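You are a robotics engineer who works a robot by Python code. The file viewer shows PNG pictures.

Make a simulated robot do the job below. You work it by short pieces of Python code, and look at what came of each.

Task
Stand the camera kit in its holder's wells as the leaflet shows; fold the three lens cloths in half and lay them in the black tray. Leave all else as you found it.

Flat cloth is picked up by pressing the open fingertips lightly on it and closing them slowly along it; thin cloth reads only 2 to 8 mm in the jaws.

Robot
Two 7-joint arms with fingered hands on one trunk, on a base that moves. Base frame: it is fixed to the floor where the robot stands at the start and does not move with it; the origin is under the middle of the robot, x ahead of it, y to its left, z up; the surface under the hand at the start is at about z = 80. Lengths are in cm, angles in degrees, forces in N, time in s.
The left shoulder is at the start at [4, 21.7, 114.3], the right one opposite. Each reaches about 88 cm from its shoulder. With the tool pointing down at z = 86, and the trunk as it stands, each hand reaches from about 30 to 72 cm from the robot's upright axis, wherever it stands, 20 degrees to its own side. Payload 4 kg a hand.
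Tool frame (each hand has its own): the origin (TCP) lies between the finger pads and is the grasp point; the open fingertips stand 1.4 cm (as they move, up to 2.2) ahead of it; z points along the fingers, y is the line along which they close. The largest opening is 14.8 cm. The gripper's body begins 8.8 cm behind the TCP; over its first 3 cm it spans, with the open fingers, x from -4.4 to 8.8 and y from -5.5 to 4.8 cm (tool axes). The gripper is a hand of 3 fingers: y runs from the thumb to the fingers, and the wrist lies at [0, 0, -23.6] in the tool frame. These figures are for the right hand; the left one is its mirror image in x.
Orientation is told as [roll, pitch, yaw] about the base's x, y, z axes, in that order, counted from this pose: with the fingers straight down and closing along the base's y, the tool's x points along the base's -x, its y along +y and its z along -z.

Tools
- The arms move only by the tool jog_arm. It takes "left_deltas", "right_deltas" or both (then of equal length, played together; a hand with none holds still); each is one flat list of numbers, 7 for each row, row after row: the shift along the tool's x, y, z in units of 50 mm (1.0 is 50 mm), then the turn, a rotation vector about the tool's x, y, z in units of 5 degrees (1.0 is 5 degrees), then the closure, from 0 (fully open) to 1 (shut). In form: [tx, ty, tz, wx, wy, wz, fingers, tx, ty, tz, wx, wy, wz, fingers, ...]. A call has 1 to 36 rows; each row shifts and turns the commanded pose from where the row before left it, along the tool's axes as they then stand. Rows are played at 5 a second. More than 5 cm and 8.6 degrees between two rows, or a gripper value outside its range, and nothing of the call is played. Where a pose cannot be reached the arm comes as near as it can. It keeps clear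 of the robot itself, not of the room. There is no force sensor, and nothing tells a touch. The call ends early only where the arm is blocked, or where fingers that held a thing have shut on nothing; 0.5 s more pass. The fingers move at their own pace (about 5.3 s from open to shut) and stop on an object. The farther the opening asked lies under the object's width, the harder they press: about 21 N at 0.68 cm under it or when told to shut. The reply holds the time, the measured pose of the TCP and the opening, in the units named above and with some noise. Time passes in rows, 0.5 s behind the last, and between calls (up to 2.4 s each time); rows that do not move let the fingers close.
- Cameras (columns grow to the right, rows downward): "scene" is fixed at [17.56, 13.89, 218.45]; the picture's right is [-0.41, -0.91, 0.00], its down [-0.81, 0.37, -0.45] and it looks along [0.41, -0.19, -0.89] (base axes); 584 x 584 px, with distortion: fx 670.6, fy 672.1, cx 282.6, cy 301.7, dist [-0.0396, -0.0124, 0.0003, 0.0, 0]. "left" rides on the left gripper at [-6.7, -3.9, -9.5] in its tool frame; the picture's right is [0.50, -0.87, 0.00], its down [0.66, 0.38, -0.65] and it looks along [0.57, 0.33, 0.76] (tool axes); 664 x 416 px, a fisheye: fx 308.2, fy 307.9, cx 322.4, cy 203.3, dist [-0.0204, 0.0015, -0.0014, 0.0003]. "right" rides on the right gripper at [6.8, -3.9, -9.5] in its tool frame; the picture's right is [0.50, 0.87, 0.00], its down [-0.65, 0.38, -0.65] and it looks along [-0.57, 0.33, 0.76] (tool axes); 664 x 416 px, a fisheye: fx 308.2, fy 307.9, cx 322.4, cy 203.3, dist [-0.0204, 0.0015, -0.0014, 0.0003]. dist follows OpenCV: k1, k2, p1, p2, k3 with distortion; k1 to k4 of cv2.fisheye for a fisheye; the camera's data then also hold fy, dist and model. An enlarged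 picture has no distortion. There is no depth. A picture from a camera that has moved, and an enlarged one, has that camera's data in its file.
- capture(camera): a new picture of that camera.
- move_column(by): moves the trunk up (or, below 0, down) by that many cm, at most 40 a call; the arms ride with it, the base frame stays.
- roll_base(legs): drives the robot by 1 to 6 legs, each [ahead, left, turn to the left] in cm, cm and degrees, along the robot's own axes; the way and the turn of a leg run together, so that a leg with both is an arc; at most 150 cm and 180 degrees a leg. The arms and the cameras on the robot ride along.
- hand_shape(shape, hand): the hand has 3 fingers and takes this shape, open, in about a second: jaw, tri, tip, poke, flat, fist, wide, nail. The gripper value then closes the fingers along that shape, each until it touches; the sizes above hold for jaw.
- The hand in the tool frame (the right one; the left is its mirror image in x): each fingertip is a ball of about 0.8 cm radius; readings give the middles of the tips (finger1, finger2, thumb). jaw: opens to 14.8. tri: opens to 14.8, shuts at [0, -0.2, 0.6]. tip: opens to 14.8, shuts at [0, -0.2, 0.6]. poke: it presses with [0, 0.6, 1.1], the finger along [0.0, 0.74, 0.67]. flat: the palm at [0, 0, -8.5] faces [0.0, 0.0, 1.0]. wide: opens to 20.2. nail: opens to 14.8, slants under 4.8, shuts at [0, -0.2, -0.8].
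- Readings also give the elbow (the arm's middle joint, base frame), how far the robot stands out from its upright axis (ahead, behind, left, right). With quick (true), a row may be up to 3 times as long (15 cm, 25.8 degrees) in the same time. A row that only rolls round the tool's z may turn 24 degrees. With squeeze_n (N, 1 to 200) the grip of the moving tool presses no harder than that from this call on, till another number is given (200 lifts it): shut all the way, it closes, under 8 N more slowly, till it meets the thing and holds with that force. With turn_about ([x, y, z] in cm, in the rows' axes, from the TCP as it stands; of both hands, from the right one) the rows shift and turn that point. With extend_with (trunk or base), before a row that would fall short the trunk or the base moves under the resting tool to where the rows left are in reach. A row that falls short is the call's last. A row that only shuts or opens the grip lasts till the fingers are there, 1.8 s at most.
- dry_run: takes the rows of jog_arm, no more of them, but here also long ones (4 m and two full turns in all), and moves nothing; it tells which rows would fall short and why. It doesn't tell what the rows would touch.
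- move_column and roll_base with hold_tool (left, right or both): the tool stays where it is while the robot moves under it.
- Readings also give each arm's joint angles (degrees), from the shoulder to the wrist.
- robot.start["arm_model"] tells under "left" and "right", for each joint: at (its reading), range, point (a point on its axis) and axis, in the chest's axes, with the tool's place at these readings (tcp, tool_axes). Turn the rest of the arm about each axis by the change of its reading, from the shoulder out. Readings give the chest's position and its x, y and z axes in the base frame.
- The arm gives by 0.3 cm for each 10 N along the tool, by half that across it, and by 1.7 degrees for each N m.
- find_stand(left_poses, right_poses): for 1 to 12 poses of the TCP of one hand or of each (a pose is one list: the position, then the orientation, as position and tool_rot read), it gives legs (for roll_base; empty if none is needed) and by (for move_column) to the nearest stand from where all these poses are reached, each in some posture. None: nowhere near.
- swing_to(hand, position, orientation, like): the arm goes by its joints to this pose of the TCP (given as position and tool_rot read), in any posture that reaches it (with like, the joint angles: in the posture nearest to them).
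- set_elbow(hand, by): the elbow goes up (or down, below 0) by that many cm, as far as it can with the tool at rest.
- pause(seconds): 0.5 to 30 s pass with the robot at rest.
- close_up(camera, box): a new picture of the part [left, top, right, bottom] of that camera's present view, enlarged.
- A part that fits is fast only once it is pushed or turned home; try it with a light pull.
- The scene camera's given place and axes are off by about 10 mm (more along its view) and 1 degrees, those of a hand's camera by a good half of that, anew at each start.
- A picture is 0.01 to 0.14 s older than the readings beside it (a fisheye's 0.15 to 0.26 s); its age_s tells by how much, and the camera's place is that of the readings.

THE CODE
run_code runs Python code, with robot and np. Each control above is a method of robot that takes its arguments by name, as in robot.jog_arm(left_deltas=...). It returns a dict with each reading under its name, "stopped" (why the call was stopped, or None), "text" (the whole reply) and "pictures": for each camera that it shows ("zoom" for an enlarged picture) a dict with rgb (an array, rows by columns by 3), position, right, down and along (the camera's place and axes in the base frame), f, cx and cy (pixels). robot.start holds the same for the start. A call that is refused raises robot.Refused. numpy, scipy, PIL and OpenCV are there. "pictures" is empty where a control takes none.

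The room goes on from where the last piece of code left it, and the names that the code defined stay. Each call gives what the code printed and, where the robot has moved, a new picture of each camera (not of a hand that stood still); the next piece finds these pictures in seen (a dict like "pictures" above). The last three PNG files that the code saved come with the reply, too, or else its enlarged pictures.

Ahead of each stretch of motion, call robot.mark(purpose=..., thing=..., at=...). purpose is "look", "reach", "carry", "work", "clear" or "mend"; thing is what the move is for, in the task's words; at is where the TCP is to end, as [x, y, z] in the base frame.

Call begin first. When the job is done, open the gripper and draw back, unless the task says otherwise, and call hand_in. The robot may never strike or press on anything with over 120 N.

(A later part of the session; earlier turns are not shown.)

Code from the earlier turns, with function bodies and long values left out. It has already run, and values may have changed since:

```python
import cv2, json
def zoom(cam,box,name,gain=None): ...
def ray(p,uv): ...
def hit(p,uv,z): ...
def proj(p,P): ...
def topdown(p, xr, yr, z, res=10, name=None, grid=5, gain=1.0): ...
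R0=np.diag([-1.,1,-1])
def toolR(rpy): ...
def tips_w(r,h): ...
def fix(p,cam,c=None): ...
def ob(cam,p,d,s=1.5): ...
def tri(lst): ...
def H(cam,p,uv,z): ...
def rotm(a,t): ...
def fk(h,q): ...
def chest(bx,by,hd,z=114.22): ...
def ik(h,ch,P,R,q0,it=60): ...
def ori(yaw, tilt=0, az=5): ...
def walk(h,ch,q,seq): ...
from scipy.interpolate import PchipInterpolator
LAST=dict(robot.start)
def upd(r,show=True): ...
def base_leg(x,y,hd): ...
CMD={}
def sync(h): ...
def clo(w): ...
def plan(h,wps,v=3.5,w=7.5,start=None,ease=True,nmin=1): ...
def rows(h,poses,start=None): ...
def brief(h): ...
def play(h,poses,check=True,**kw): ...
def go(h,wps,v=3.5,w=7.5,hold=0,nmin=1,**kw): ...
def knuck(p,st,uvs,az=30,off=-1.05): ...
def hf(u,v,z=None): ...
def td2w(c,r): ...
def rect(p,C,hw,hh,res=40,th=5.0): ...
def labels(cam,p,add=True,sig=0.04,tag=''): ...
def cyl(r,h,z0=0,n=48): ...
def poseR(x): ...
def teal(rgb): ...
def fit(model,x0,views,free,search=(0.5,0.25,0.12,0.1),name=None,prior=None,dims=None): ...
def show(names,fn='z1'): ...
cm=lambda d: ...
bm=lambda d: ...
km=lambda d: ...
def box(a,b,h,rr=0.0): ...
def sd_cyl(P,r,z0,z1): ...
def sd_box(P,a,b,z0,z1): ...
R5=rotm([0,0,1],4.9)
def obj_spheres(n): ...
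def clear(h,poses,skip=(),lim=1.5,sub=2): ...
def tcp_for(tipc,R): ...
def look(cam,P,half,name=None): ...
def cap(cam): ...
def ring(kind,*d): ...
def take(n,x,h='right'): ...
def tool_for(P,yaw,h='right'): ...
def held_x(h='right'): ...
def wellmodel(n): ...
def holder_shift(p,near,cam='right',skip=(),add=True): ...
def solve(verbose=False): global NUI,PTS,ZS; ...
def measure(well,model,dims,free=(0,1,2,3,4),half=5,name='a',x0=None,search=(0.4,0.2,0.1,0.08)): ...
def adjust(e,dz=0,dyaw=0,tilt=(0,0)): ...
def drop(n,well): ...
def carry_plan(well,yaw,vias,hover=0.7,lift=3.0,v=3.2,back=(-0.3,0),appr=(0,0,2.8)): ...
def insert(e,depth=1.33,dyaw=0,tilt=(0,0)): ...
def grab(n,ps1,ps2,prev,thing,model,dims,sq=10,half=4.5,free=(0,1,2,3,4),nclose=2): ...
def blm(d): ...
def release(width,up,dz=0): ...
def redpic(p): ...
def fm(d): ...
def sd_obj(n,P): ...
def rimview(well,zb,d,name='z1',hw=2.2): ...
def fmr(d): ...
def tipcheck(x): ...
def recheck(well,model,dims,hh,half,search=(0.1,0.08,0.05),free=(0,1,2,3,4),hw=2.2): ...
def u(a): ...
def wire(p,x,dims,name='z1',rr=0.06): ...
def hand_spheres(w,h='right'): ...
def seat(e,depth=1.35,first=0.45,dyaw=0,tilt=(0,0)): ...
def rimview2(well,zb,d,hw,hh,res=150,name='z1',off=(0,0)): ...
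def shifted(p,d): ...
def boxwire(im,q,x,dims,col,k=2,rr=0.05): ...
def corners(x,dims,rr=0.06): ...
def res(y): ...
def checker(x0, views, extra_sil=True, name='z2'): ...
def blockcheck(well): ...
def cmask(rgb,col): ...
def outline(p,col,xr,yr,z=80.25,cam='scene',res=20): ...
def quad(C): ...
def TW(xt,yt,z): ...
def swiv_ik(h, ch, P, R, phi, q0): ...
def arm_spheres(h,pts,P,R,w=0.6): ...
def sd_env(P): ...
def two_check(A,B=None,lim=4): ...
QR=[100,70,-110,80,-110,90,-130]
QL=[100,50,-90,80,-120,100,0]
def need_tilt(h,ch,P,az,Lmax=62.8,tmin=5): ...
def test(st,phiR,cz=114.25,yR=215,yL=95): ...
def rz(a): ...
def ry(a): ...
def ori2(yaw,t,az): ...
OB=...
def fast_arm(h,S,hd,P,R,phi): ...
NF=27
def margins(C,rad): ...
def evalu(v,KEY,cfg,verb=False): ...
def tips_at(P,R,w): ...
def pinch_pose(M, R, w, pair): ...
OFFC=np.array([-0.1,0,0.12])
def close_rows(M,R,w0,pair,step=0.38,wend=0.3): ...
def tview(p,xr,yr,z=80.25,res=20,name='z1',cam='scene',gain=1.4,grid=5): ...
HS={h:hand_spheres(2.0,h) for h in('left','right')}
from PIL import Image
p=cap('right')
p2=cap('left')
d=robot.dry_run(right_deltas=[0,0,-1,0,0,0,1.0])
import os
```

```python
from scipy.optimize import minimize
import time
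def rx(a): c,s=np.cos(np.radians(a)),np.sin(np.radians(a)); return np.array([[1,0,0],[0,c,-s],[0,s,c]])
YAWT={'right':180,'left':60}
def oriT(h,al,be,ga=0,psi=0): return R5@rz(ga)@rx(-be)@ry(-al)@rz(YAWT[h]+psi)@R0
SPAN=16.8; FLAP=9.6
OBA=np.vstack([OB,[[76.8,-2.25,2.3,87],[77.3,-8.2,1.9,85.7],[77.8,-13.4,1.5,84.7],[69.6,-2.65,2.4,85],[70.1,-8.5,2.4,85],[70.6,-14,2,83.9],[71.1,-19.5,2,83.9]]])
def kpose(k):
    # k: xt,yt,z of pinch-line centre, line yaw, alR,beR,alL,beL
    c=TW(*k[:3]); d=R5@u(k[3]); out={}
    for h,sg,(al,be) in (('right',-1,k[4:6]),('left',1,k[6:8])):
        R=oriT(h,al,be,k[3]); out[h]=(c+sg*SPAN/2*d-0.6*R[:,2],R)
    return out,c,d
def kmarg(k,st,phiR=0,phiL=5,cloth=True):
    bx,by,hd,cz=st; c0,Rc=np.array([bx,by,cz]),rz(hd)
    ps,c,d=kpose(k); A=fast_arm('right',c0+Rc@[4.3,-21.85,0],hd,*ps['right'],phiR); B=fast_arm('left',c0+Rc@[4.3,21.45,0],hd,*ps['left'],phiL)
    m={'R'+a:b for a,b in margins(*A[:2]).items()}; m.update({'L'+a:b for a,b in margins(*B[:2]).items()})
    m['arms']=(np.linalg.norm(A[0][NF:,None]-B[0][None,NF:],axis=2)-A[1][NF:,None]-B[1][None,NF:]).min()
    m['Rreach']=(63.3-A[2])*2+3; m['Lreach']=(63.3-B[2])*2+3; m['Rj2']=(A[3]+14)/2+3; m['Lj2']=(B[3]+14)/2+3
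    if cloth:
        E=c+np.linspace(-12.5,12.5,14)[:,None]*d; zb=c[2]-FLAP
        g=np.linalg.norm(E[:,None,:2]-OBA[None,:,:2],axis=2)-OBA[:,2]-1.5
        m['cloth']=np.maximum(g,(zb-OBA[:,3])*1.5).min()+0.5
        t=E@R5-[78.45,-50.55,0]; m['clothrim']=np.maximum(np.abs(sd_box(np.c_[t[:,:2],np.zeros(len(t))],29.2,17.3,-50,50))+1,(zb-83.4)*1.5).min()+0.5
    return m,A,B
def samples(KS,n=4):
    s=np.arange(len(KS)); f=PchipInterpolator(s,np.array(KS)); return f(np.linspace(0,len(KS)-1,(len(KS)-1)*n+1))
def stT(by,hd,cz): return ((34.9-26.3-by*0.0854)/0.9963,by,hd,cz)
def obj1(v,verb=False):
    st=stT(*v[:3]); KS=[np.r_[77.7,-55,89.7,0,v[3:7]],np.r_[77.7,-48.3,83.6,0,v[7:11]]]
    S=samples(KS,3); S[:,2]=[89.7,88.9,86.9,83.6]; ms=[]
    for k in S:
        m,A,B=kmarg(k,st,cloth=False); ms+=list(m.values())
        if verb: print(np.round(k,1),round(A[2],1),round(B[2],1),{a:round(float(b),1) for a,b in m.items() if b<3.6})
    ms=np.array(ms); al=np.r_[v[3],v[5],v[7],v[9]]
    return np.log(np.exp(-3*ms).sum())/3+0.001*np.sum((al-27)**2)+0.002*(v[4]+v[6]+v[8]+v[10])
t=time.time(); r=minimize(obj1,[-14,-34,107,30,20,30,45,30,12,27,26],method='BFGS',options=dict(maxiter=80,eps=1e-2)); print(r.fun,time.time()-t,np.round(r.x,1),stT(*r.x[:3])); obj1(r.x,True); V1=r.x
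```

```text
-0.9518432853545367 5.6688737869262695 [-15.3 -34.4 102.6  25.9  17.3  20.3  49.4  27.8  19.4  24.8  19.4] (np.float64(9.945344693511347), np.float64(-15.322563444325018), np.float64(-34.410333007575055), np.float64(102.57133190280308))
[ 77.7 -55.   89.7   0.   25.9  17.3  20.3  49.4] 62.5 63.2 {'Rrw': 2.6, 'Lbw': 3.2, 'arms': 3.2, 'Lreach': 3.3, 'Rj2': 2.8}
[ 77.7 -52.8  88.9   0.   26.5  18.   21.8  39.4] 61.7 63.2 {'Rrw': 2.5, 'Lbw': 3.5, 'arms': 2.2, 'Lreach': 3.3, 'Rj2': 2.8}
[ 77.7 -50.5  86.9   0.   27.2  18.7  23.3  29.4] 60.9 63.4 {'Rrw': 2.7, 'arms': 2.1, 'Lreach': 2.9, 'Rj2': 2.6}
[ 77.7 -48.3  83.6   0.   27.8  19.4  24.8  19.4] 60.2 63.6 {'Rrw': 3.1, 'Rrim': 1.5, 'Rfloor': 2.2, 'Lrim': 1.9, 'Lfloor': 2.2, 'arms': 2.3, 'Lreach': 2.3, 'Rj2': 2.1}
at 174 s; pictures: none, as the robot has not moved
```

```python
ST=stT(-15.3,-34.4,102.6)
def qof(h,st,P,R,phi,q0):
    q,e,pts,m=swiv_ik(h,chest(*st),P,R,phi,q0); return q,e,pts,m
Sp=(-14,25,-34.4,102.6)
for yt in (180,60,-60):
    YAWT['right']=yt; print('right yaw',yt)
    q=QR
    for nm,st,P,R in [('pick0',Sp,TW(42.5,14,81.5),ori2(yt+35,25,5)),('pick1',Sp,TW(40,14,81.5),ori2(yt+5,25,-25))]+[(n,ST,*kpose(np.array(k))[0]['right']) for n,k in (('start',[77.7,-56,90,0,26,20,20,50]),('end',[77.7,-47,83.6,0,27,17,25,19]))]:
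        q,e,pts,m=qof('right',st,P,R,0,q); print('  ',nm,np.round(q),round(e,1),round(m))
YAWT['right']=180
q=QL
for nm,st,P,R in [('pick0',Sp,TW(59.3,14,81.5),ori2(95,25,5)),('pick1',Sp,TW(56.8,14,81.5),ori2(65,25,-25))]+[(n,ST,*kpose(np.array(k))[0]['left']) for n,k in (('start',[77.7,-56,90,0,26,20,20,50]),('end',[77.7,-47,83.6,0,27,17,25,19]))]:
    q,e,pts,m=qof('left',st,P,R,5,q); print('L  ',nm,np.round(q),round(e,1),round(m))
p2=cap('left')
for uv in [(235,195),(305,175),(318,260),(258,266),(195,215),(212,275),(238,272),(305,268)]: print(uv,np.round(H('left',p2,uv,0),0))
```

```text
right yaw 180
   pick0 [  90.  -16.  -90.   73. -135.   88.  -93.] 0.0 7
   pick1 [  90.  -21.  -90.   74. -149.  107.  -68.] 0.0 2
   start [  97.  -10.  -87.   41. -137.   88. -107.] 0.0 13
   end [  91.  -12.  -89.   52. -141.   88.  -91.] 0.0 11
right yaw 60
   pick0 [  90.  -16.  -90.   73. -135.   88.   27.] 0.0 7
   pick1 [  90.  -21.  -90.   74. -149.  107.   52.] 0.0 2
   start [  97.  -10.  -87.   41. -137.   88.   13.] 0.0 13
   end [  91.  -12.  -89.   52. -141.   88.   29.] 0.0 11
right yaw -60
   pick0 [  90.  -16.  -90.   73. -135.   88.  147.] 0.0 7
   pick1 [  90.  -21.  -90.   74. -149.  107.  172.] 0.0 0
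   start [  97.  -10.  -87.   41. -137.   88.  133.] 0.0 13
   end [  91.  -12.  -89.   52. -141.   88.  149.] 0.0 11
L   pick0 [  94.   45.  -97.   86. -142.   99.   52.] 0.0 22
L   pick1 [  95.   53.  -98.   96. -132.   84.   32.] 0.0 32
L   start [ 93.  17. -95.  30. -80.  46.  11.] 0.0 28
L   end [  93.   19.  -95.   37. -118.   72.   16.] 0.0 35
(235, 195) [-68.  92.   0.]
(305, 175) [-49.  60.   0.]
(318, 260) [-108.   41.    0.]
(258, 266) [-123.   76.    0.]
(195, 215) [-87. 114.   0.]
(212, 275) [-142.  107.    0.]
(238, 272) [-133.   89.    0.]
(305, 268) [-118.   47.    0.]
at 174 s; pictures: none, as the robot has not moved
```

```python
YAWT['right']=-60
def obj1(v,verb=False):
    st=stT(*v[:3]); KS=[np.r_[77.7,-56,90,0,v[3:7]],np.r_[77.7,-47.2,83.7,0,v[7:11]]]
    S=samples(KS,3); S[:,2]=[90,89,86.9,83.7]; ms=[]
    for k in S:
        m,A,B=kmarg(k,st,cloth=False); ms+=list(m.values())
        if verb: print(np.round(k,1),round(A[2],1),round(B[2],1),{a:round(float(b),1) for a,b in m.items() if b<3.6})
    ms=np.array(ms); al=np.r_[v[3],v[5],v[7],v[9]]
    return np.log(np.exp(-3*ms).sum())/3+0.001*np.sum((al-26)**2)+0.002*(v[4]+v[6]+v[8]+v[10])
r=minimize(obj1,V1,method='BFGS',options=dict(maxiter=80,eps=1e-2)); print(r.fun,np.round(r.x,1),np.round(stT(*r.x[:3]),1)); obj1(r.x,True); V2=r.x
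ST=stT(*V2[:3]); QR2=[90,0,-90,70,-135,90,140]
for phi in (-15,0,15,30):
    for k in (np.r_[77.7,-56,90,0,V2[3:7]],np.r_[77.7,-47.2,83.7,0,V2[7:11]]):
        print(phi,np.round(qof('right',ST,*kpose(k)[0]['right'],phi,QR2)[0]))
for Sp in [(-10,18,-18,103),(-14,20,-15,103),(-8,14,-8,103),(-16,20,-20,103)]:
  print(Sp)
  for phi in (0,15):
    for P,R in [(TW(42.5,14,81.5),ori2(-25,25,5)),(TW(40,14,81.5),ori2(-55,25,-25))]:
        print('  ',phi,np.round(qof('right',Sp,P,R,phi,QR2)[0]))
  for P,R in [(TW(59.3,14,81.5),ori2(95,25,5)),(TW(56.8,14,81.5),ori2(65,25,-25))]: print('   L',np.round(qof('left',Sp,P,R,5,QL)[0]))
```

```text
-0.92851476106191 [-16.4 -32.9 103.3  23.3  21.   25.6  48.6  22.8   2.3  28.2  11.2] [ 10.  -16.4 -32.9 103.3]
[ 77.7 -56.   90.    0.   23.3  21.   25.6  48.6] 62.5 62.4 {'Rrw': 2.3, 'Lrw': 3.6, 'Rj2': 2.5}
[ 77.7 -53.1  89.    0.   23.1  14.8  26.4  36.1] 62.5 62.6 {'Rrw': 2.6, 'Rj2': 2.3}
[ 77.7 -50.1  86.9   0.   23.    8.6  27.3  23.6] 62.3 63.1 {'Rrw': 2.5, 'arms': 3.0, 'Lreach': 3.4, 'Rj2': 2.2}
[ 77.7 -47.2  83.7   0.   22.8   2.3  28.2  11.2] 62.1 63.8 {'Rrw': 2.5, 'Rrim': 1.5, 'Rfloor': 2.5, 'Lrim': 1.5, 'Lfloor': 2.5, 'arms': 2.0, 'Lreach': 2.1, 'Rj2': 2.2}
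-15 [  92.  -11.  -73.   40. -156.   99.  127.]
-15 [  87.  -11.  -76.   43. -138.   92.  138.]
0 [  96.  -10.  -87.   40. -140.   92.  132.]
0 [  92.  -11.  -89.   43. -122.   84.  143.]
15 [ 101.  -11. -100.   40. -123.   85.  137.]
15 [  97.  -11. -102.   43. -105.   76.  145.]
30 [ 105.  -12. -114.   40. -107.   78.  140.]
30 [ 102.  -13. -115.   43.  -89.   69.  146.]
(-10, 18, -18, 103)
   0 [  90.   -4.  -90.   94. -146.  101.  165.]
   0 [  90.  -11.  -90.   92. -155.  121. -174.]
   15 [  99.   -5. -101.   94. -132.   86.  176.]
   15 [  99.  -12. -100.   92. -138.  105. -161.]
   L [  93.   33.  -96.   88. -141.   97.   51.]
   L [  94.   41.  -97.   96. -131.   82.   29.]
(-14, 20, -15, 103)
   0 [  90.    0.  -90.   89. -143.   97.  161.]
   0 [  90.   -6.  -90.   87. -154.  117. -177.]
   15 [  99.   -1. -102.   89. -129.   83.  171.]
   15 [  99.   -7. -101.   87. -137.  102. -166.]
   L [  92.   22.  -95.   70. -137.   92.   43.]
   L [  93.   31.  -96.   80. -126.   79.   21.]
(-8, 14, -8, 103)
   0 [  90.    1.  -90.  102. -150.  108.  174.]
   0 [  90.   -6.  -90.   98. -158.  129. -167.]
   15 [ 100.    0. -101.  102. -136.   92. -174.]
   15 [  99.   -7. -100.   98. -139.  110. -153.]
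   L [  93.   26.  -96.   86. -140.   95.   48.]
   L [  93.   34.  -96.   94. -129.   81.   25.]
(-16, 20, -20, 103)
   0 [  90.   -7.  -90.   78. -140.   93.  155.]
   0 [  90.  -13.  -90.   77. -152.  112.  178.]
   15 [  98.   -8. -102.   78. -125.   80.  163.]
   15 [  98.  -14. -101.   77. -135.   99. -172.]
   L [  92.   28.  -96.   70. -137.   92.   42.]
   L [  93.   37.  -96.   80. -126.   79.   20.]
at 174 s; pictures: none, as the robot has not moved
```

```python
YAWT['right']=180
ps=cap('scene'); C,a=outline(ps,'purple',(30,66),(0,36)); print(a,{k:np.round(v@R5[:2,:2],1) for k,v in quad(C).items()}); PURP0=C
robot.mark(purpose='reach',thing='purple lens cloth',at=[float(x) for x in TW(40.5,14.5,81.6)])
leg=base_leg(-5,12,-12); print(leg)
r=upd(robot.roll_base(legs=[leg],hold_tool='right'),False); print(r['stopped'],LAST['robot x, y, heading'],LAST['right_position'],LAST['left_position'],LAST['right_elbow'],LAST['right_joint angles'])
if not r['stopped']:
    r=upd(robot.move_column(by=103-LAST['chest position'][2],hold_tool='right'),False); print(r['stopped'],LAST['chest position'],LAST['right_position'],LAST['left_position'],LAST['right_elbow'],LAST['right_joint angles'],LAST['left_joint angles'])
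sync('left'); sync('right')
```

```text
603.5125 {'FL': array([61.7, 26.2]), 'FR': array([61.8,  1.8]), 'NR': array([37.1,  2.1]), 'NL': array([38.2, 26.5])}
[-11.657749240638369, 5.613618307420398, -54.7]
None [-4.92, 11.49, -12.0] [51.71, -28.35, 84.22] [54.6, 31.89, 105.91] [23.8, -31.5, 112.0] [86.6, 28.3, -97.1, 47.9, -109.2, 97.5, 121.5]
None [-4.56, 11.84, 103.2] [51.67, -28.33, 84.34] [54.61, 31.86, 94.85] [23.5, -31.7, 107.5] [98.2, 28.6, -99.9, 48.9, -109.1, 109.4, 117.3] [111.3, 45.8, -96.9, 81.5, -120.5, 125.1, -97.9]
at 185 s; pictures: scene, left
```

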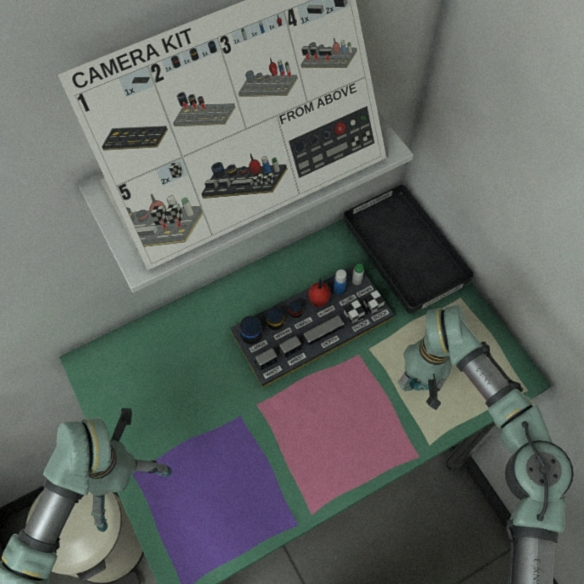

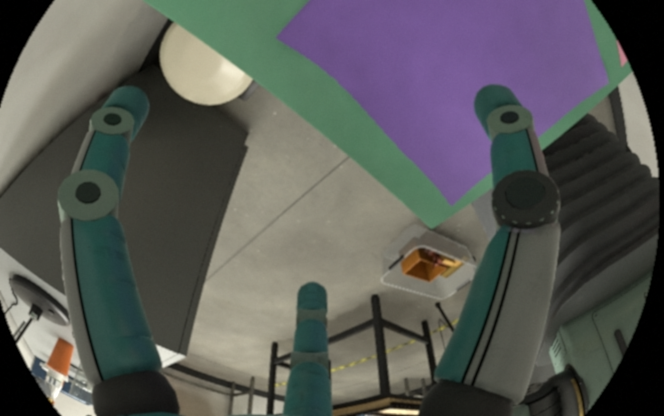

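```python
ps=cap('scene'); pl=cap('left')
a=tview(ps,(30,68),(-3,33),name=None); b=tview(pl,(30,68),(-3,33),cam='left',name=None,gain=1.0)
Image.fromarray(np.hstack([a,b])).save('/tmp/z1.png')
L=PURP0@R5[:2,:2]
for xt in (38.5,40,42,45,48,51,54,57,59,60.5):
    m=abs(L[:,0]-xt)<0.15; print(xt,L[m,1].min().round(2),L[m,1].max().round(2),((L[m,1].min()+L[m,1].max())/2).round(2))
for yt in (4,8,12,14,16,20,24):
    m=abs(L[:,1]-yt)<0.15; print('y',yt,L[m,0].min().round(2),L[m,0].max().round(2))
def plan2(wpsR,wpsL,v=3.5,w=7.5,nmin=1,**kw):
    n=max(len(plan('right',wpsR,v,w,nmin=nmin,**kw)),len(plan('left',wpsL,v,w,nmin=nmin,**kw)))
    while True:
        A=plan('right',wpsR,v,w,nmin=n,**kw); B=plan('left',wpsL,v,w,nmin=n,**kw)
        if len(A)==len(B): return A,B
        n=max(len(A),len(B))
def play2(A,B,check=True,dry=False,**kw):
    assert len(A)==len(B)<=36,(len(A),len(B))
    a=dict(right_deltas=rows('right',A),left_deltas=rows('left',B))
    if check:
        d=robot.dry_run(**a)
        if dry: print(d['text']); return d
        if 'every row is in reach' not in d['text']: print('DRY:',d['text']); raise Exception('not in reach')
    r=upd(robot.jog_arm(**a,**kw),False)
    CMD['right']=list(A[-1]); CMD['left']=list(B[-1])
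    if r['stopped']: print('STOPPED',r['stopped']); print(r['text'])
    brief('right'); brief('left'); return r
def stance(): 
    return (*LAST['robot x, y, heading'],LAST['chest position'][2])
def check2(A,B,st=None,phiR=5,phiL=5,step=1,lim=4,show=()):
    st=st or stance(); ch=chest(*st); qR=LAST['right_joint angles']; qL=LAST['left_joint angles']; best={}; mq=[(99,),(99,)]
    for i in range(0,len(A),step):
        qR,e1,p1,m1=swiv_ik('right',ch,A[i][0],A[i][1],phiR,qR); qL,e2,p2,m2=swiv_ik('left',ch,B[i][0],B[i][1],phiL,qL)
        o=two_check(arm_spheres('right',p1,*A[i][:2],14.8*(1-A[i][2])),arm_spheres('left',p2,*B[i][:2],14.8*(1-B[i][2])),lim)
        if max(e1,e2)>0.1: o['err']=(-round(max(e1,e2),1),)
        for k,v_ in o.items():
            if k not in best or v_[0]<best[k][0]: best[k]=v_+(i,)
        if m1<mq[0][0]: mq[0]=(round(m1),i,np.round(qR))
        if m2<mq[1][0]: mq[1]=(round(m2),i,np.round(qL))
        if i in show or i==len(A)-1: print(i,'qR',np.round(qR),'eR',np.round(p1[3],1),'qL',np.round(qL),'eL',np.round(p2[3],1))
    print('rows',len(A),best,mq)
```

```text
38.5 2.01 26.52 14.26
40 2.03 26.39 14.21
42 1.97 26.36 14.16
45 1.7 26.41 14.06
48 1.36 26.34 13.85
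51 1.19 26.15 13.67
54 1.25 25.92 13.59
57 1.57 25.89 13.73
59 1.66 26.05 13.85
60.5 1.75 26.22 13.98
y 4 37.17 61.83
y 8 37.61 61.97
y 12 37.6 62.51
y 14 37.57 62.63
y 16 37.6 62.54
y 20 37.74 62.12
y 24 37.39 61.88
at 185 s; pictures: z1.png
```

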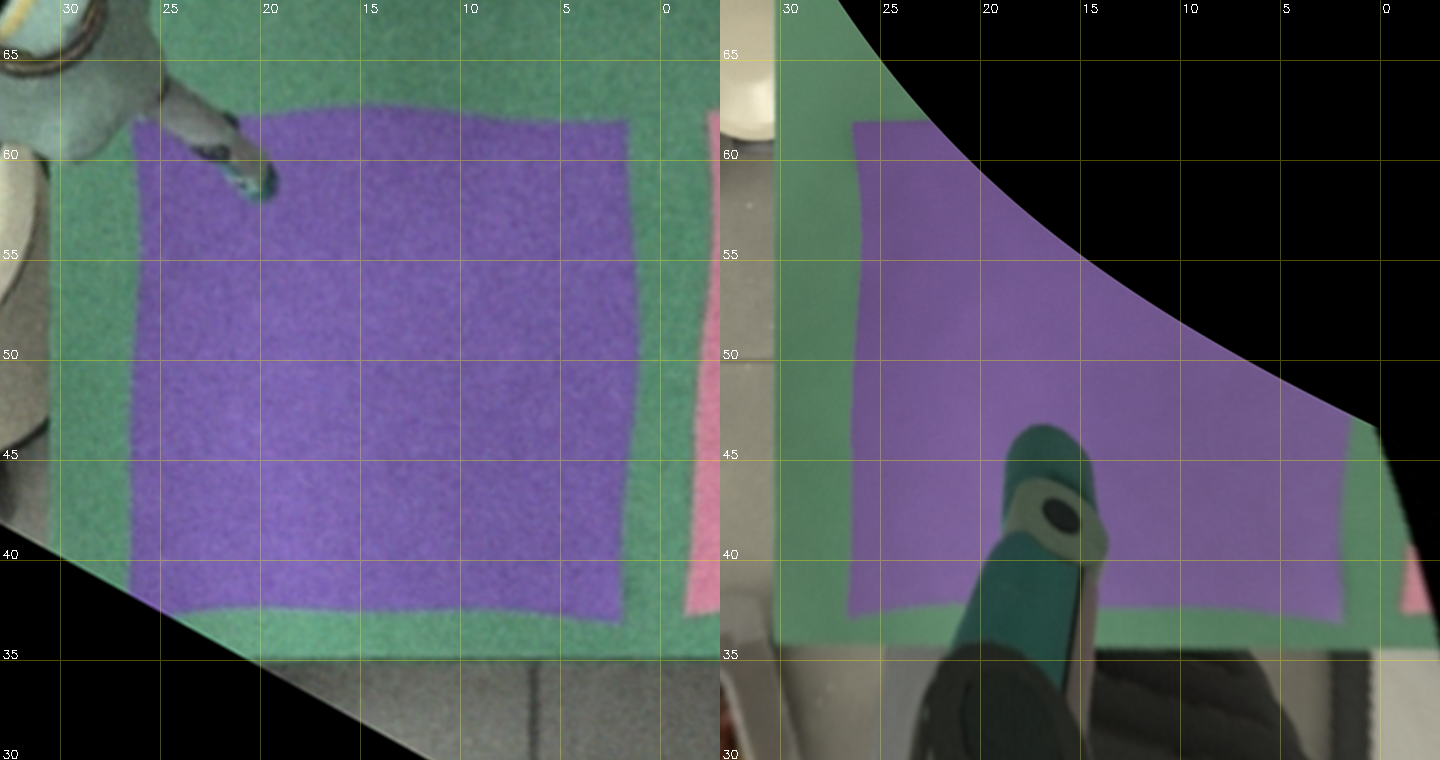

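```python
Y0={'right':215,'left':95}; PAIR={'right':(1,2),'left':(0,1)}
def pR(h,th,tau=25,ga=0): return ori2(Y0[h]+th+ga,tau,5+th+ga)
def pP(h,M,R,w): return pinch_pose(M,R,w,PAIR[h])
MP={'right':TW(41.4,14.1,80.75),'left':TW(58.2,13.9,80.75)}; W0=8.8
HR=pP('right',MP['right']+[0,0,1.6],pR('right',0),W0); HL=pP('left',MP['left']+[0,0,1.6],pR('left',0),W0)
print(HR,HL,tips_at(HR,pR('right',0),W0)@R5,tips_at(HL,pR('left',0),W0)@R5)
wR=[([50,-19,88.5],ori2(10,10,20),0.75),([47,-3,90.5],ori2(95,16,10),0.5),([43.5,12,88.5],ori2(175,22,5),clo(W0)),(HR,pR('right',0),clo(W0))]
wL=[([57.5,24,90],ori2(55,15,5),clo(W0)),(HL,pR('left',0),clo(W0))]
A,B=plan2(wR,wL,w=8.3); check2(A,B,step=2,show=(10,20)); play2(A,B,dry=True);
```

```text
[42.14 17.77 83.99] [58.89 19.   83.99] [[48.47 14.11 85.65]
 [41.41  9.6  82.35]
 [41.39 18.6  82.35]] [[58.21  9.4  82.35]
 [58.19 18.4  82.35]
 [65.27 13.91 85.65]]
10 qR [ 103.   31.  -95.   86. -115.  100.   73.] eR [ 22.7 -33.4 110.4] qL [ 111.   45. -100.   87. -116.  109.  -50.] eL [ 34.4  49.2 112.9]
20 qR [ 103.   17.  -90.   99. -124.  102.   19.] eR [ 27.1 -26.  111.2] qL [ 106.   41.  -97.   92. -125.  105.   -7.] eL [ 36.1  47.  111. ]
34 qR [  95.   -7.  -91.   99. -143.  105.  -63.] eR [ 31.2 -11.  106.5] qL [  96.   36.  -96.   98. -140.   99.   50.] eL [ 38.1  43.9 106.5]
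rows 35 {'arms': (0.7, 'cam', 'neck', 30)} [(16, 34, array([  95.,   -7.,  -91.,   99., -143.,  105.,  -63.])), (24, 34, array([  96.,   36.,  -96.,   98., -140.,   99.,   50.]))]
every row is in reach
left fingertips at the last pose, as now bent (base frame): [[54.7, 25.8, 81.8], [55.9, 11.7, 81.8], [66.4, 19.7, 87.0]]
right fingertips at the last pose, as now bent (base frame): [[43.0, 17.8, 83.6], [42.0, 17.0, 83.2], [41.9, 18.3, 83.2]]
at 185 s; pictures: scene
```

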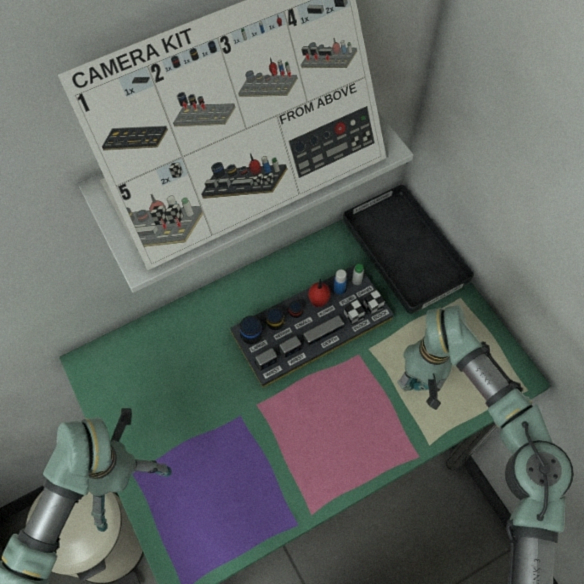

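```python
def closing(h,M,w0=8.8,step=0.38,tau=25,ga=0,wend=0.3,rot=-30):
    ps=[]
    for w in list(np.arange(w0,1.1,-step))+[0.7]:
        th=rot*np.clip((w0-w)/(w0-0.8),0,1); R=pR(h,th,tau,ga); ps.append((pP(h,M,R,w)-OFFC,R,clo(w if w>1 else 0.6)))
    ps+=[(pP(h,M,R,wend)-OFFC,R,1.0)]*3
    return ps
wR=[([50,-21,88.5],ori2(10,10,20),0.75),([47,-7,90],ori2(105,16,10),0.5),([43.3,9,87],ori2(195,23,5),clo(W0)),(HR,pR('right',0),clo(W0))]
wL=[([58.5,26,90],ori2(55,15,5),clo(W0)),(HL,pR('left',0),clo(W0))]
A,B=plan2(wR,wL,w=8.3); check2(A,B,step=1)
CA,CB=closing('right',MP['right']),closing('left',MP['left']); check2(CA,CB,step=2,show=(0,12))
```

```text
34 qR [  95.   -7.  -91.   99. -143.  105.  -63.] eR [ 31.2 -11.  106.5] qL [  96.   36.  -96.   98. -140.   99.   50.] eL [ 38.1  43.9 106.5]
rows 35 {'arms': (2.3, 'cam', 'neck', 31)} [(16, 34, array([  95.,   -7.,  -91.,   99., -143.,  105.,  -63.])), (24, 34, array([  96.,   36.,  -96.,   98., -140.,   99.,   50.]))]
0 qR [  93.   -7.  -93.   99. -145.  104.  -62.] eR [ 31.3 -11.  105.4] qL [  94.   36.  -96.   98. -141.   98.   51.] eL [ 38.2  43.8 105.4]
12 qR [  93.  -11.  -93.   97. -149.  115.  -50.] eR [ 31.3  -8.4 105.1] qL [  94.   40.  -97.  102. -136.   88.   39.] eL [ 37.2  46.3 105.2]
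24 qR [  92.  -15.  -94.   93. -151.  122.  -42.] eR [ 31.1  -6.1 104.8] qL [  94.   44.  -97.  103. -131.   81.   28.] eL [ 36.3  48.2 104.9]
rows 25 {'arms': (2.3, 'cam', 'neck', 22)} [(8, 22, array([  92.,  -15.,  -94.,   93., -151.,  122.,  -42.])), (23, 0, array([  94.,   36.,  -96.,   98., -141.,   98.,   51.]))]
at 185 s; pictures: none, as the robot has not moved
```

```python
robot.mark(purpose='reach',thing='purple lens cloth',at=[float(x) for x in HR])
r=play2(A,B,squeeze_n=20)
for h in('right','left'): print(h,(tips_w(LAST,h)@R5).round(2))
```

```text
right t 193.2 pos [42.01, 17.72, 83.9] rot [13.1, 21.3, -142.7] w 8.61 | off [-0.13 -0.05 -0.09] [-0.08  0.15 -0.19] 
  tips [[4.46, 2.49, 0.64], [-4.46, 2.59, 0.62], [0.0, -5.11, 0.49]] q [114.1, -9.5, -109.8, 100.7, -117.8, 75.4, -44.8] elbow [28.2, -8.5, 116.8] chest z 103.15
left t 193.2 pos [58.82, 19.05, 84.01] rot [-24.9, -0.1, 95.1] w 8.83 | off [-0.07  0.05  0.02] [0.09 0.11 0.1 ] 
  tips [[-4.55, 2.59, 0.6], [4.5, 2.61, 0.64], [-0.03, -5.22, 0.64]] q [89.9, 35.5, -85.2, 97.8, -149.5, 109.5, 43.3] elbow [38.1, 43.9, 103.39] chest z 103.15
right [[48.27 14.13 85.47]
 [41.29  9.6  82.26]
 [41.26 18.49 82.38]]
left [[58.12 18.5  82.38]
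 [58.15  9.45 82.32]
 [65.24 14.   85.63]]
at 193 s; pictures: scene, right, left
```

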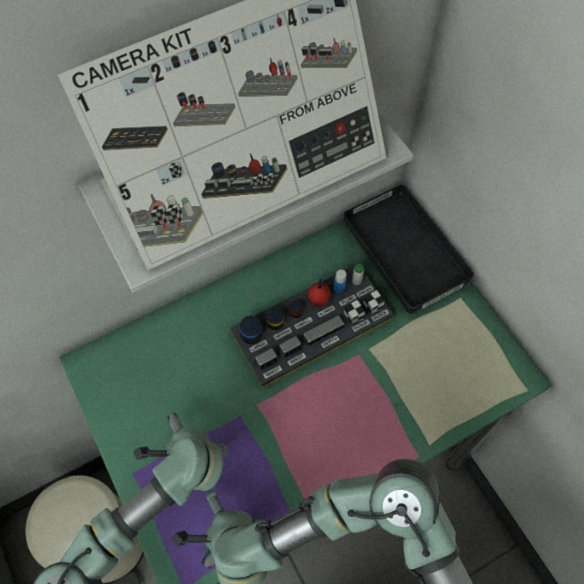

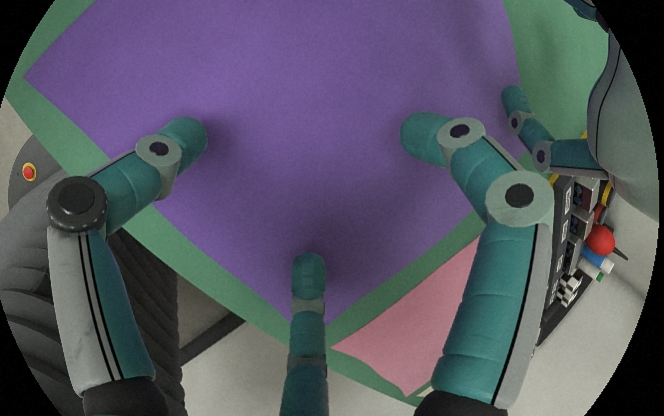

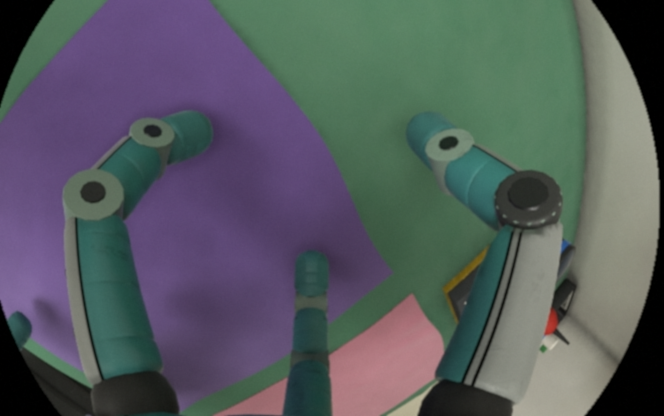

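```python
OFFC=np.array([-0.1,0,0.0])
CA,CB=closing('right',MP['right']),closing('left',MP['left'])
def down(h,C0):
    P0=CMD[h][0]; return [(P0+(C0[0]-P0)*t,C0[1],C0[2]) for t in (0.5,0.85,1.0,1.0)]
robot.mark(purpose='work',thing='purple lens cloth',at=[float(x) for x in CA[-1][0]])
r=play2(down('right',CA[0])+CA[1:12],down('left',CB[0])+CB[1:12])
for h in('right','left'): print(h,(tips_w(LAST,h)@R5).round(2))
def both(name='/tmp/b.png'):
    a=cap('right'); b=cap('left'); Image.fromarray((255*(np.vstack([a['rgb'],b['rgb']])/255.)**0.75).astype(np.uint8)).resize((1162,1456),Image.BICUBIC).save(name); return a,b
pr,pl=both()
```

```text
right t 197.0 pos [41.24, 17.26, 82.16] rot [13.2, 21.8, -158.2] w 4.38 | off [-0.04 -0.11  0.21] [ 0.06 -0.33 -0.05] 
  tips [[2.72, 1.62, 0.61], [-2.61, 1.52, 0.57], [-0.02, -2.86, 0.61]] q [113.2, -13.6, -111.4, 98.9, -119.5, 81.8, -30.7] elbow [28.3, -5.9, 116.0] chest z 103.15
left t 197.0 pos [57.84, 18.66, 82.11] rot [-24.8, 0.1, 79.4] w 4.61 | off [-0.2   0.05  0.16] [-0.06  0.22  0.07] 
  tips [[-2.61, 1.51, 0.49], [2.58, 1.5, 0.58], [-0.03, -3.04, 0.66]] q [86.4, 39.5, -83.5, 101.6, -145.3, 100.4, 33.0] elbow [37.2, 46.3, 101.7] chest z 103.15
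right [[45.56 12.79 82.96]
 [40.79 11.45 81.  ]
 [42.22 16.33 80.99]]
left [[58.8  16.48 81.03]
 [57.45 11.46 80.96]
 [62.16 12.87 82.79]]
at 197 s; pictures: scene, right, left, b.png
```

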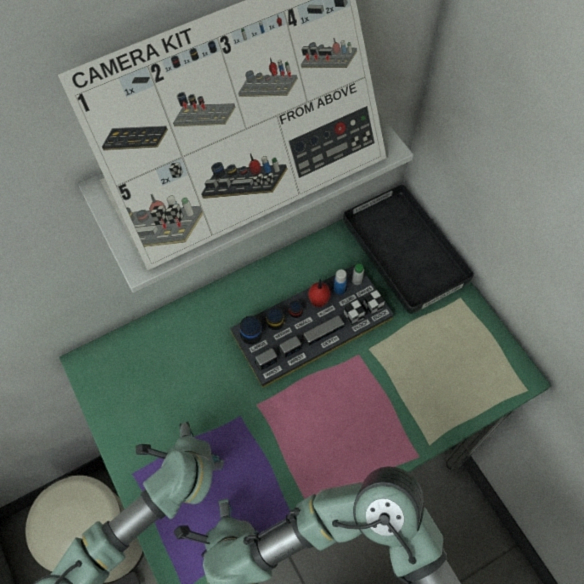

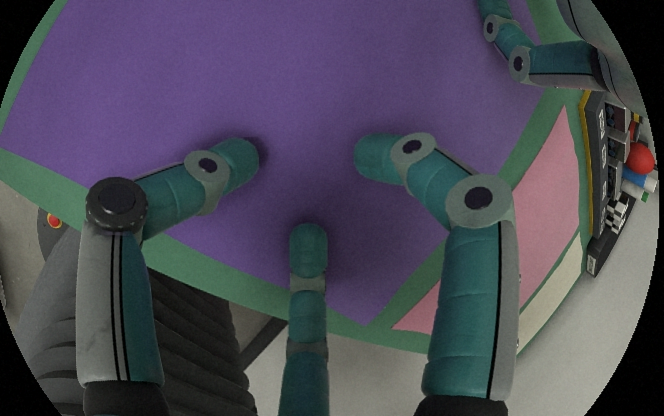

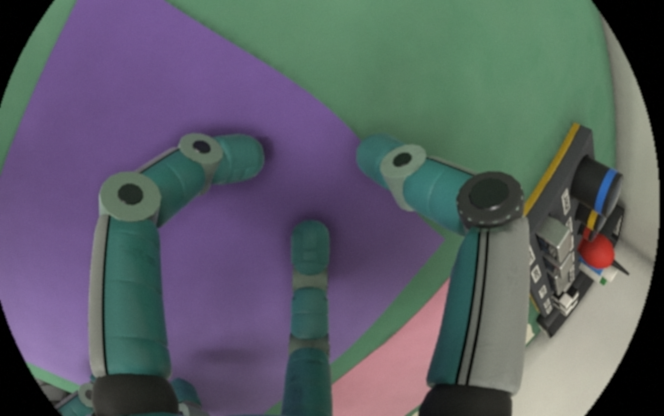

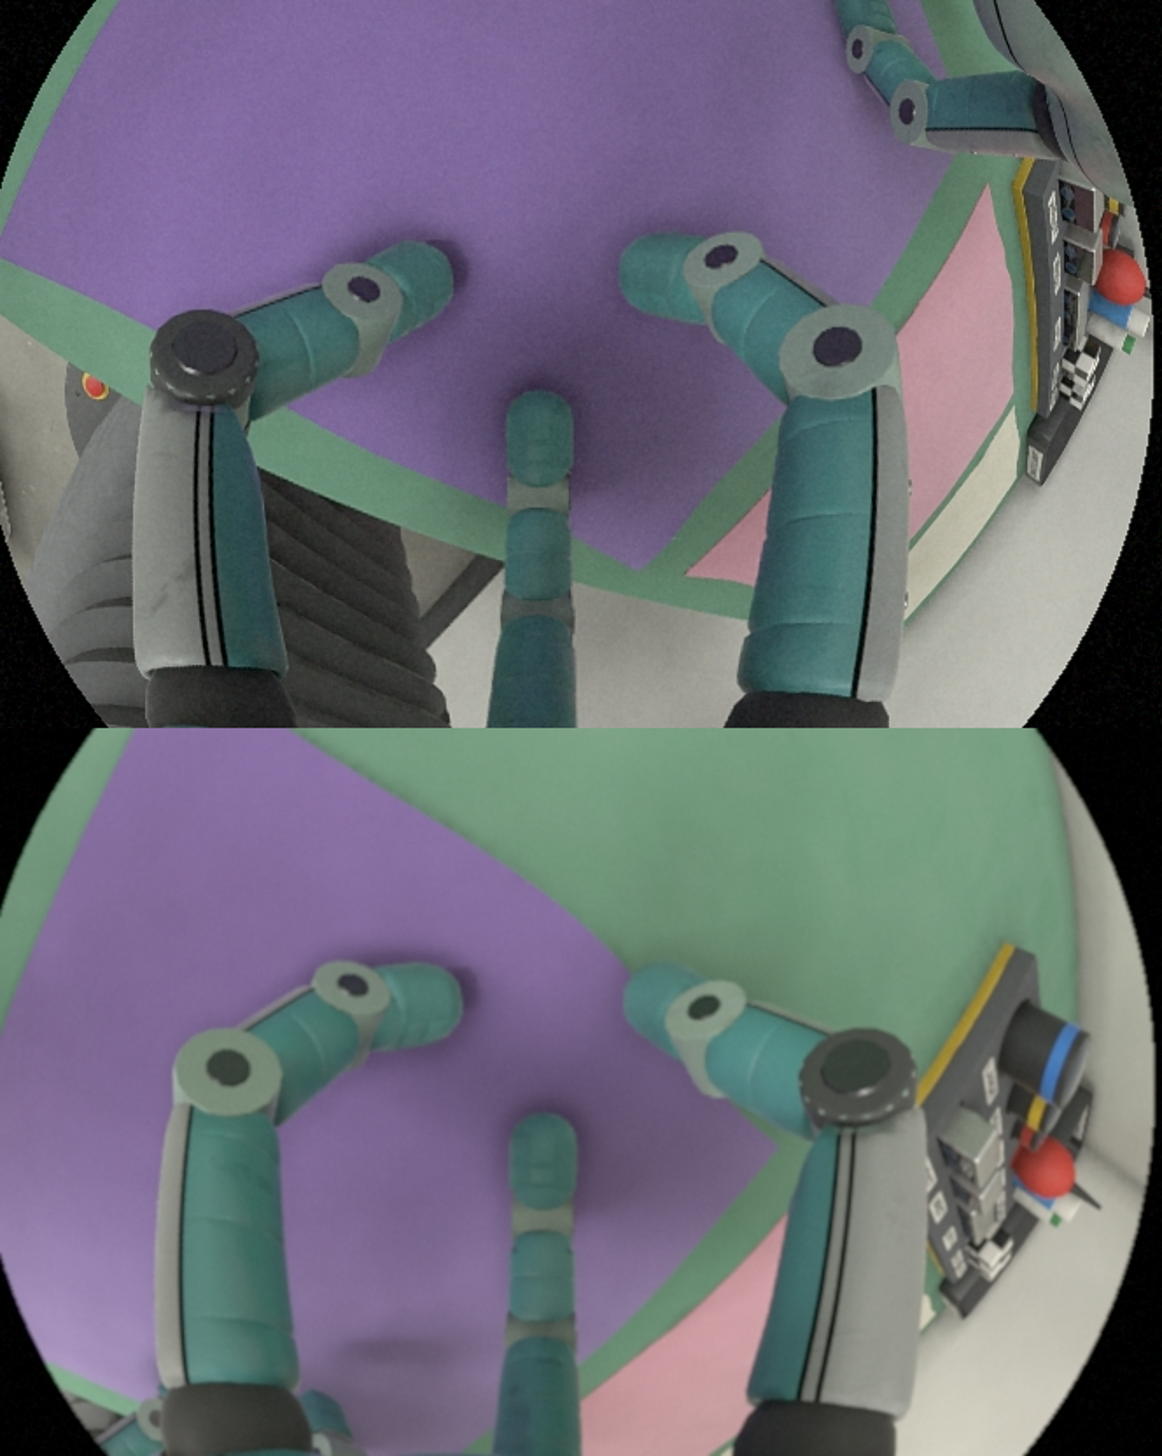

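```python
ps=cap('scene')
def overlay(im,C,xr,yr,res=20,col=(255,0,0)):
    L=C@R5[:2,:2]; im=im.copy()
    for x,y in L[::6]: cv2.circle(im,(int(round((yr[1]-y)*res)),int(round((xr[1]-x)*res))),1,col,-1)
    return im
xr,yr=(33,66),(-2,30)
ims=[overlay(tview(p,xr,yr,cam=c,name=None,gain=g),PURP0,xr,yr) for p,c,g in ((ps,'scene',1.4),(pr,'right',1.2),(pl,'left',1.1))]
Image.fromarray(np.hstack(ims)).save('/tmp/z1.png')
```

```text
at 197 s; pictures: z1.png
```

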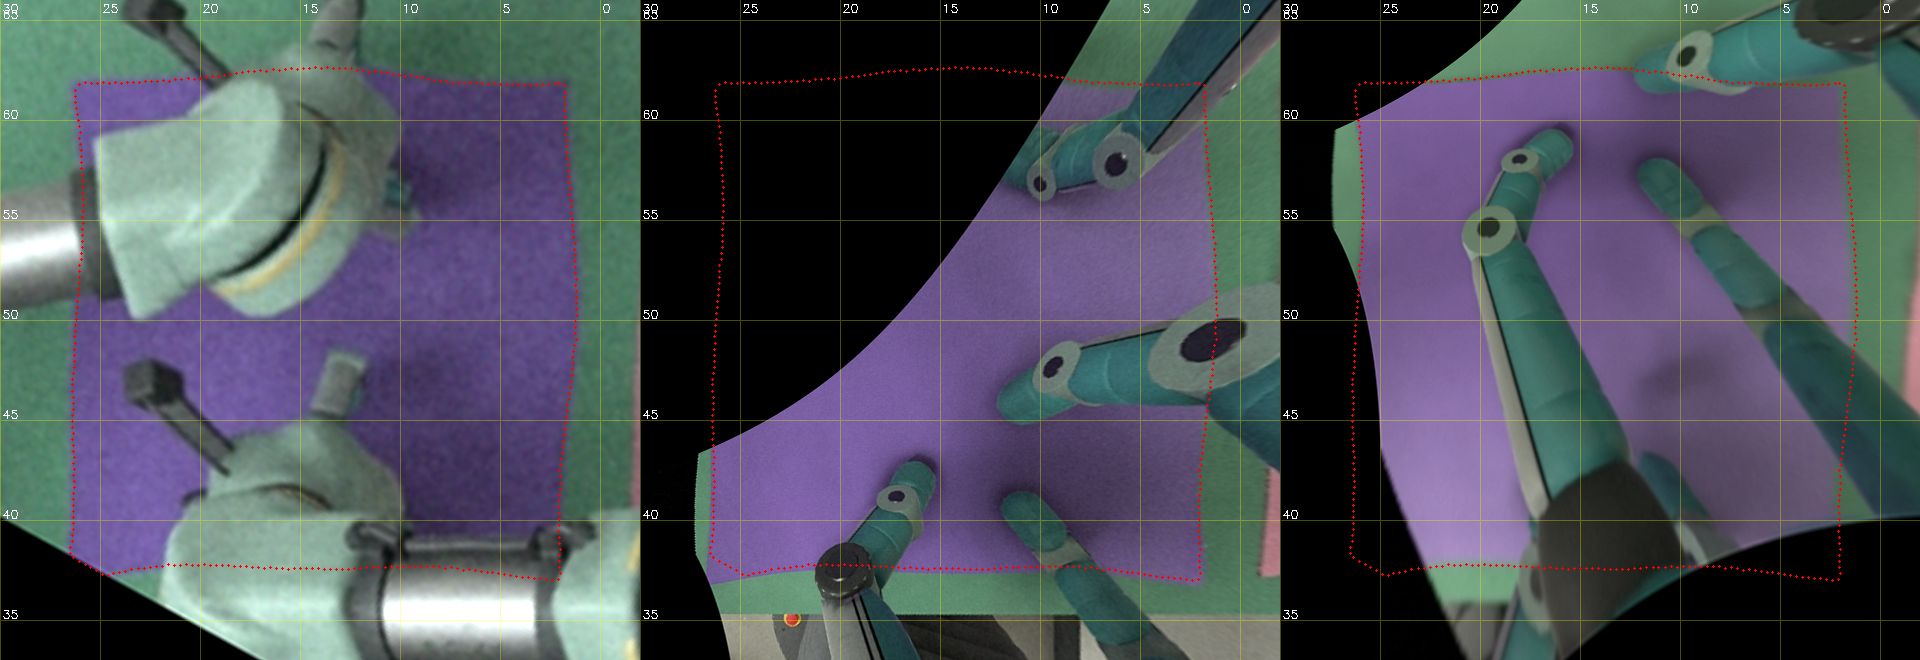

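```python
zy=zoom('scene',[360,290,540,470],'/tmp/zy',gain=1.5)
a=tview(zy,(33,66),(-58,-25),name=None,res=25,gain=1.5)
Image.fromarray(a).save('/tmp/z1.png')
z1=look('right',TW(41.5,14,80.3),5,'/tmp/z2'); z2=look('left',TW(58,14,80.3),5,'/tmp/z3')
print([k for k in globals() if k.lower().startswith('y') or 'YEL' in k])
```

```text
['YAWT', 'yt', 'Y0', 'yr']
at 197 s; pictures: z1.png, z2.png, z3.png
```

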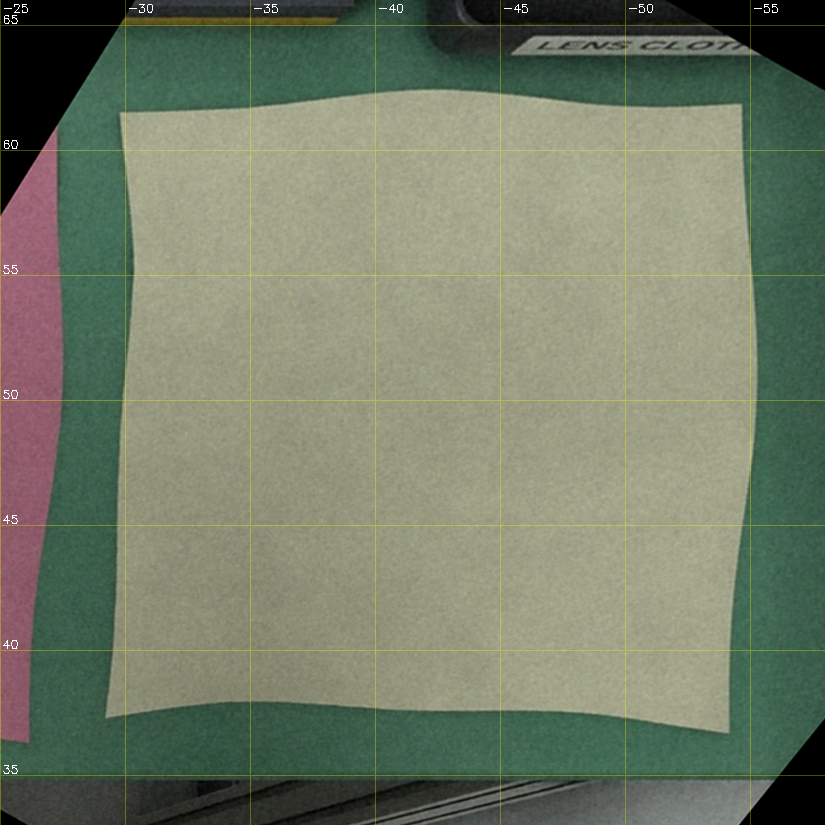

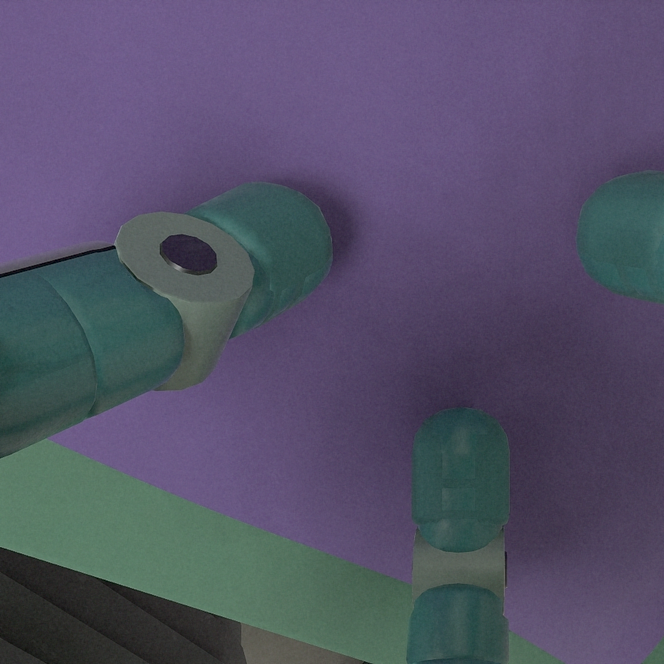

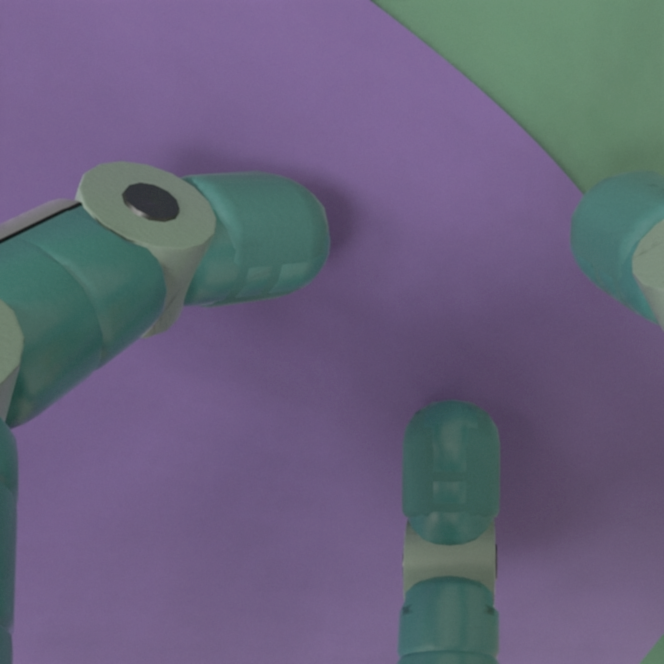

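```python
print(robot.capture(camera='scene').keys())
robot.mark(purpose='mend',thing='purple lens cloth',at=[float(x) for x in CMD['right'][0]-[0,0,0.3]])
dn=lambda h,d:(CMD[h][0]-[0,0,d],CMD[h][1],CMD[h][2])
r=play2([dn('right',0.15),dn('right',0.3)],[dn('left',0.15),dn('left',0.3)])
for h in('right','left'): print(h,(tips_w(LAST,h)@R5).round(2))
```

```text
dict_keys(['stopped', 'text', 'taken', 'pictures'])
right t 198.1 pos [41.24, 17.25, 82.13] rot [13.3, 21.9, -158.3] w 4.53 | off [-0.04 -0.12  0.48] [ 0.01 -0.46 -0.19] 
  tips [[2.72, 1.62, 0.61], [-2.61, 1.52, 0.57], [-0.03, -2.96, 0.49]] q [113.1, -13.8, -111.5, 98.6, -119.5, 81.8, -30.7] elbow [28.4, -5.81, 115.9] chest z 103.16
left t 198.1 pos [57.8, 18.63, 82.11] rot [-24.9, 0.1, 79.5] w 4.54 | off [-0.24  0.02  0.46] [-0.08  0.12  0.17] 
  tips [[-2.63, 1.4, 0.59], [2.67, 1.51, 0.72], [-0.03, -3.04, 0.66]] q [86.2, 39.4, -83.5, 101.3, -145.3, 100.3, 33.0] elbow [37.2, 46.2, 101.6] chest z 103.16
right [[45.55 12.77 82.94]
 [40.78 11.44 80.97]
 [42.15 16.43 81.04]]
left [[58.89 16.43 80.98]
 [57.44 11.33 80.83]
 [62.11 12.85 82.79]]
at 198 s; pictures: scene
```

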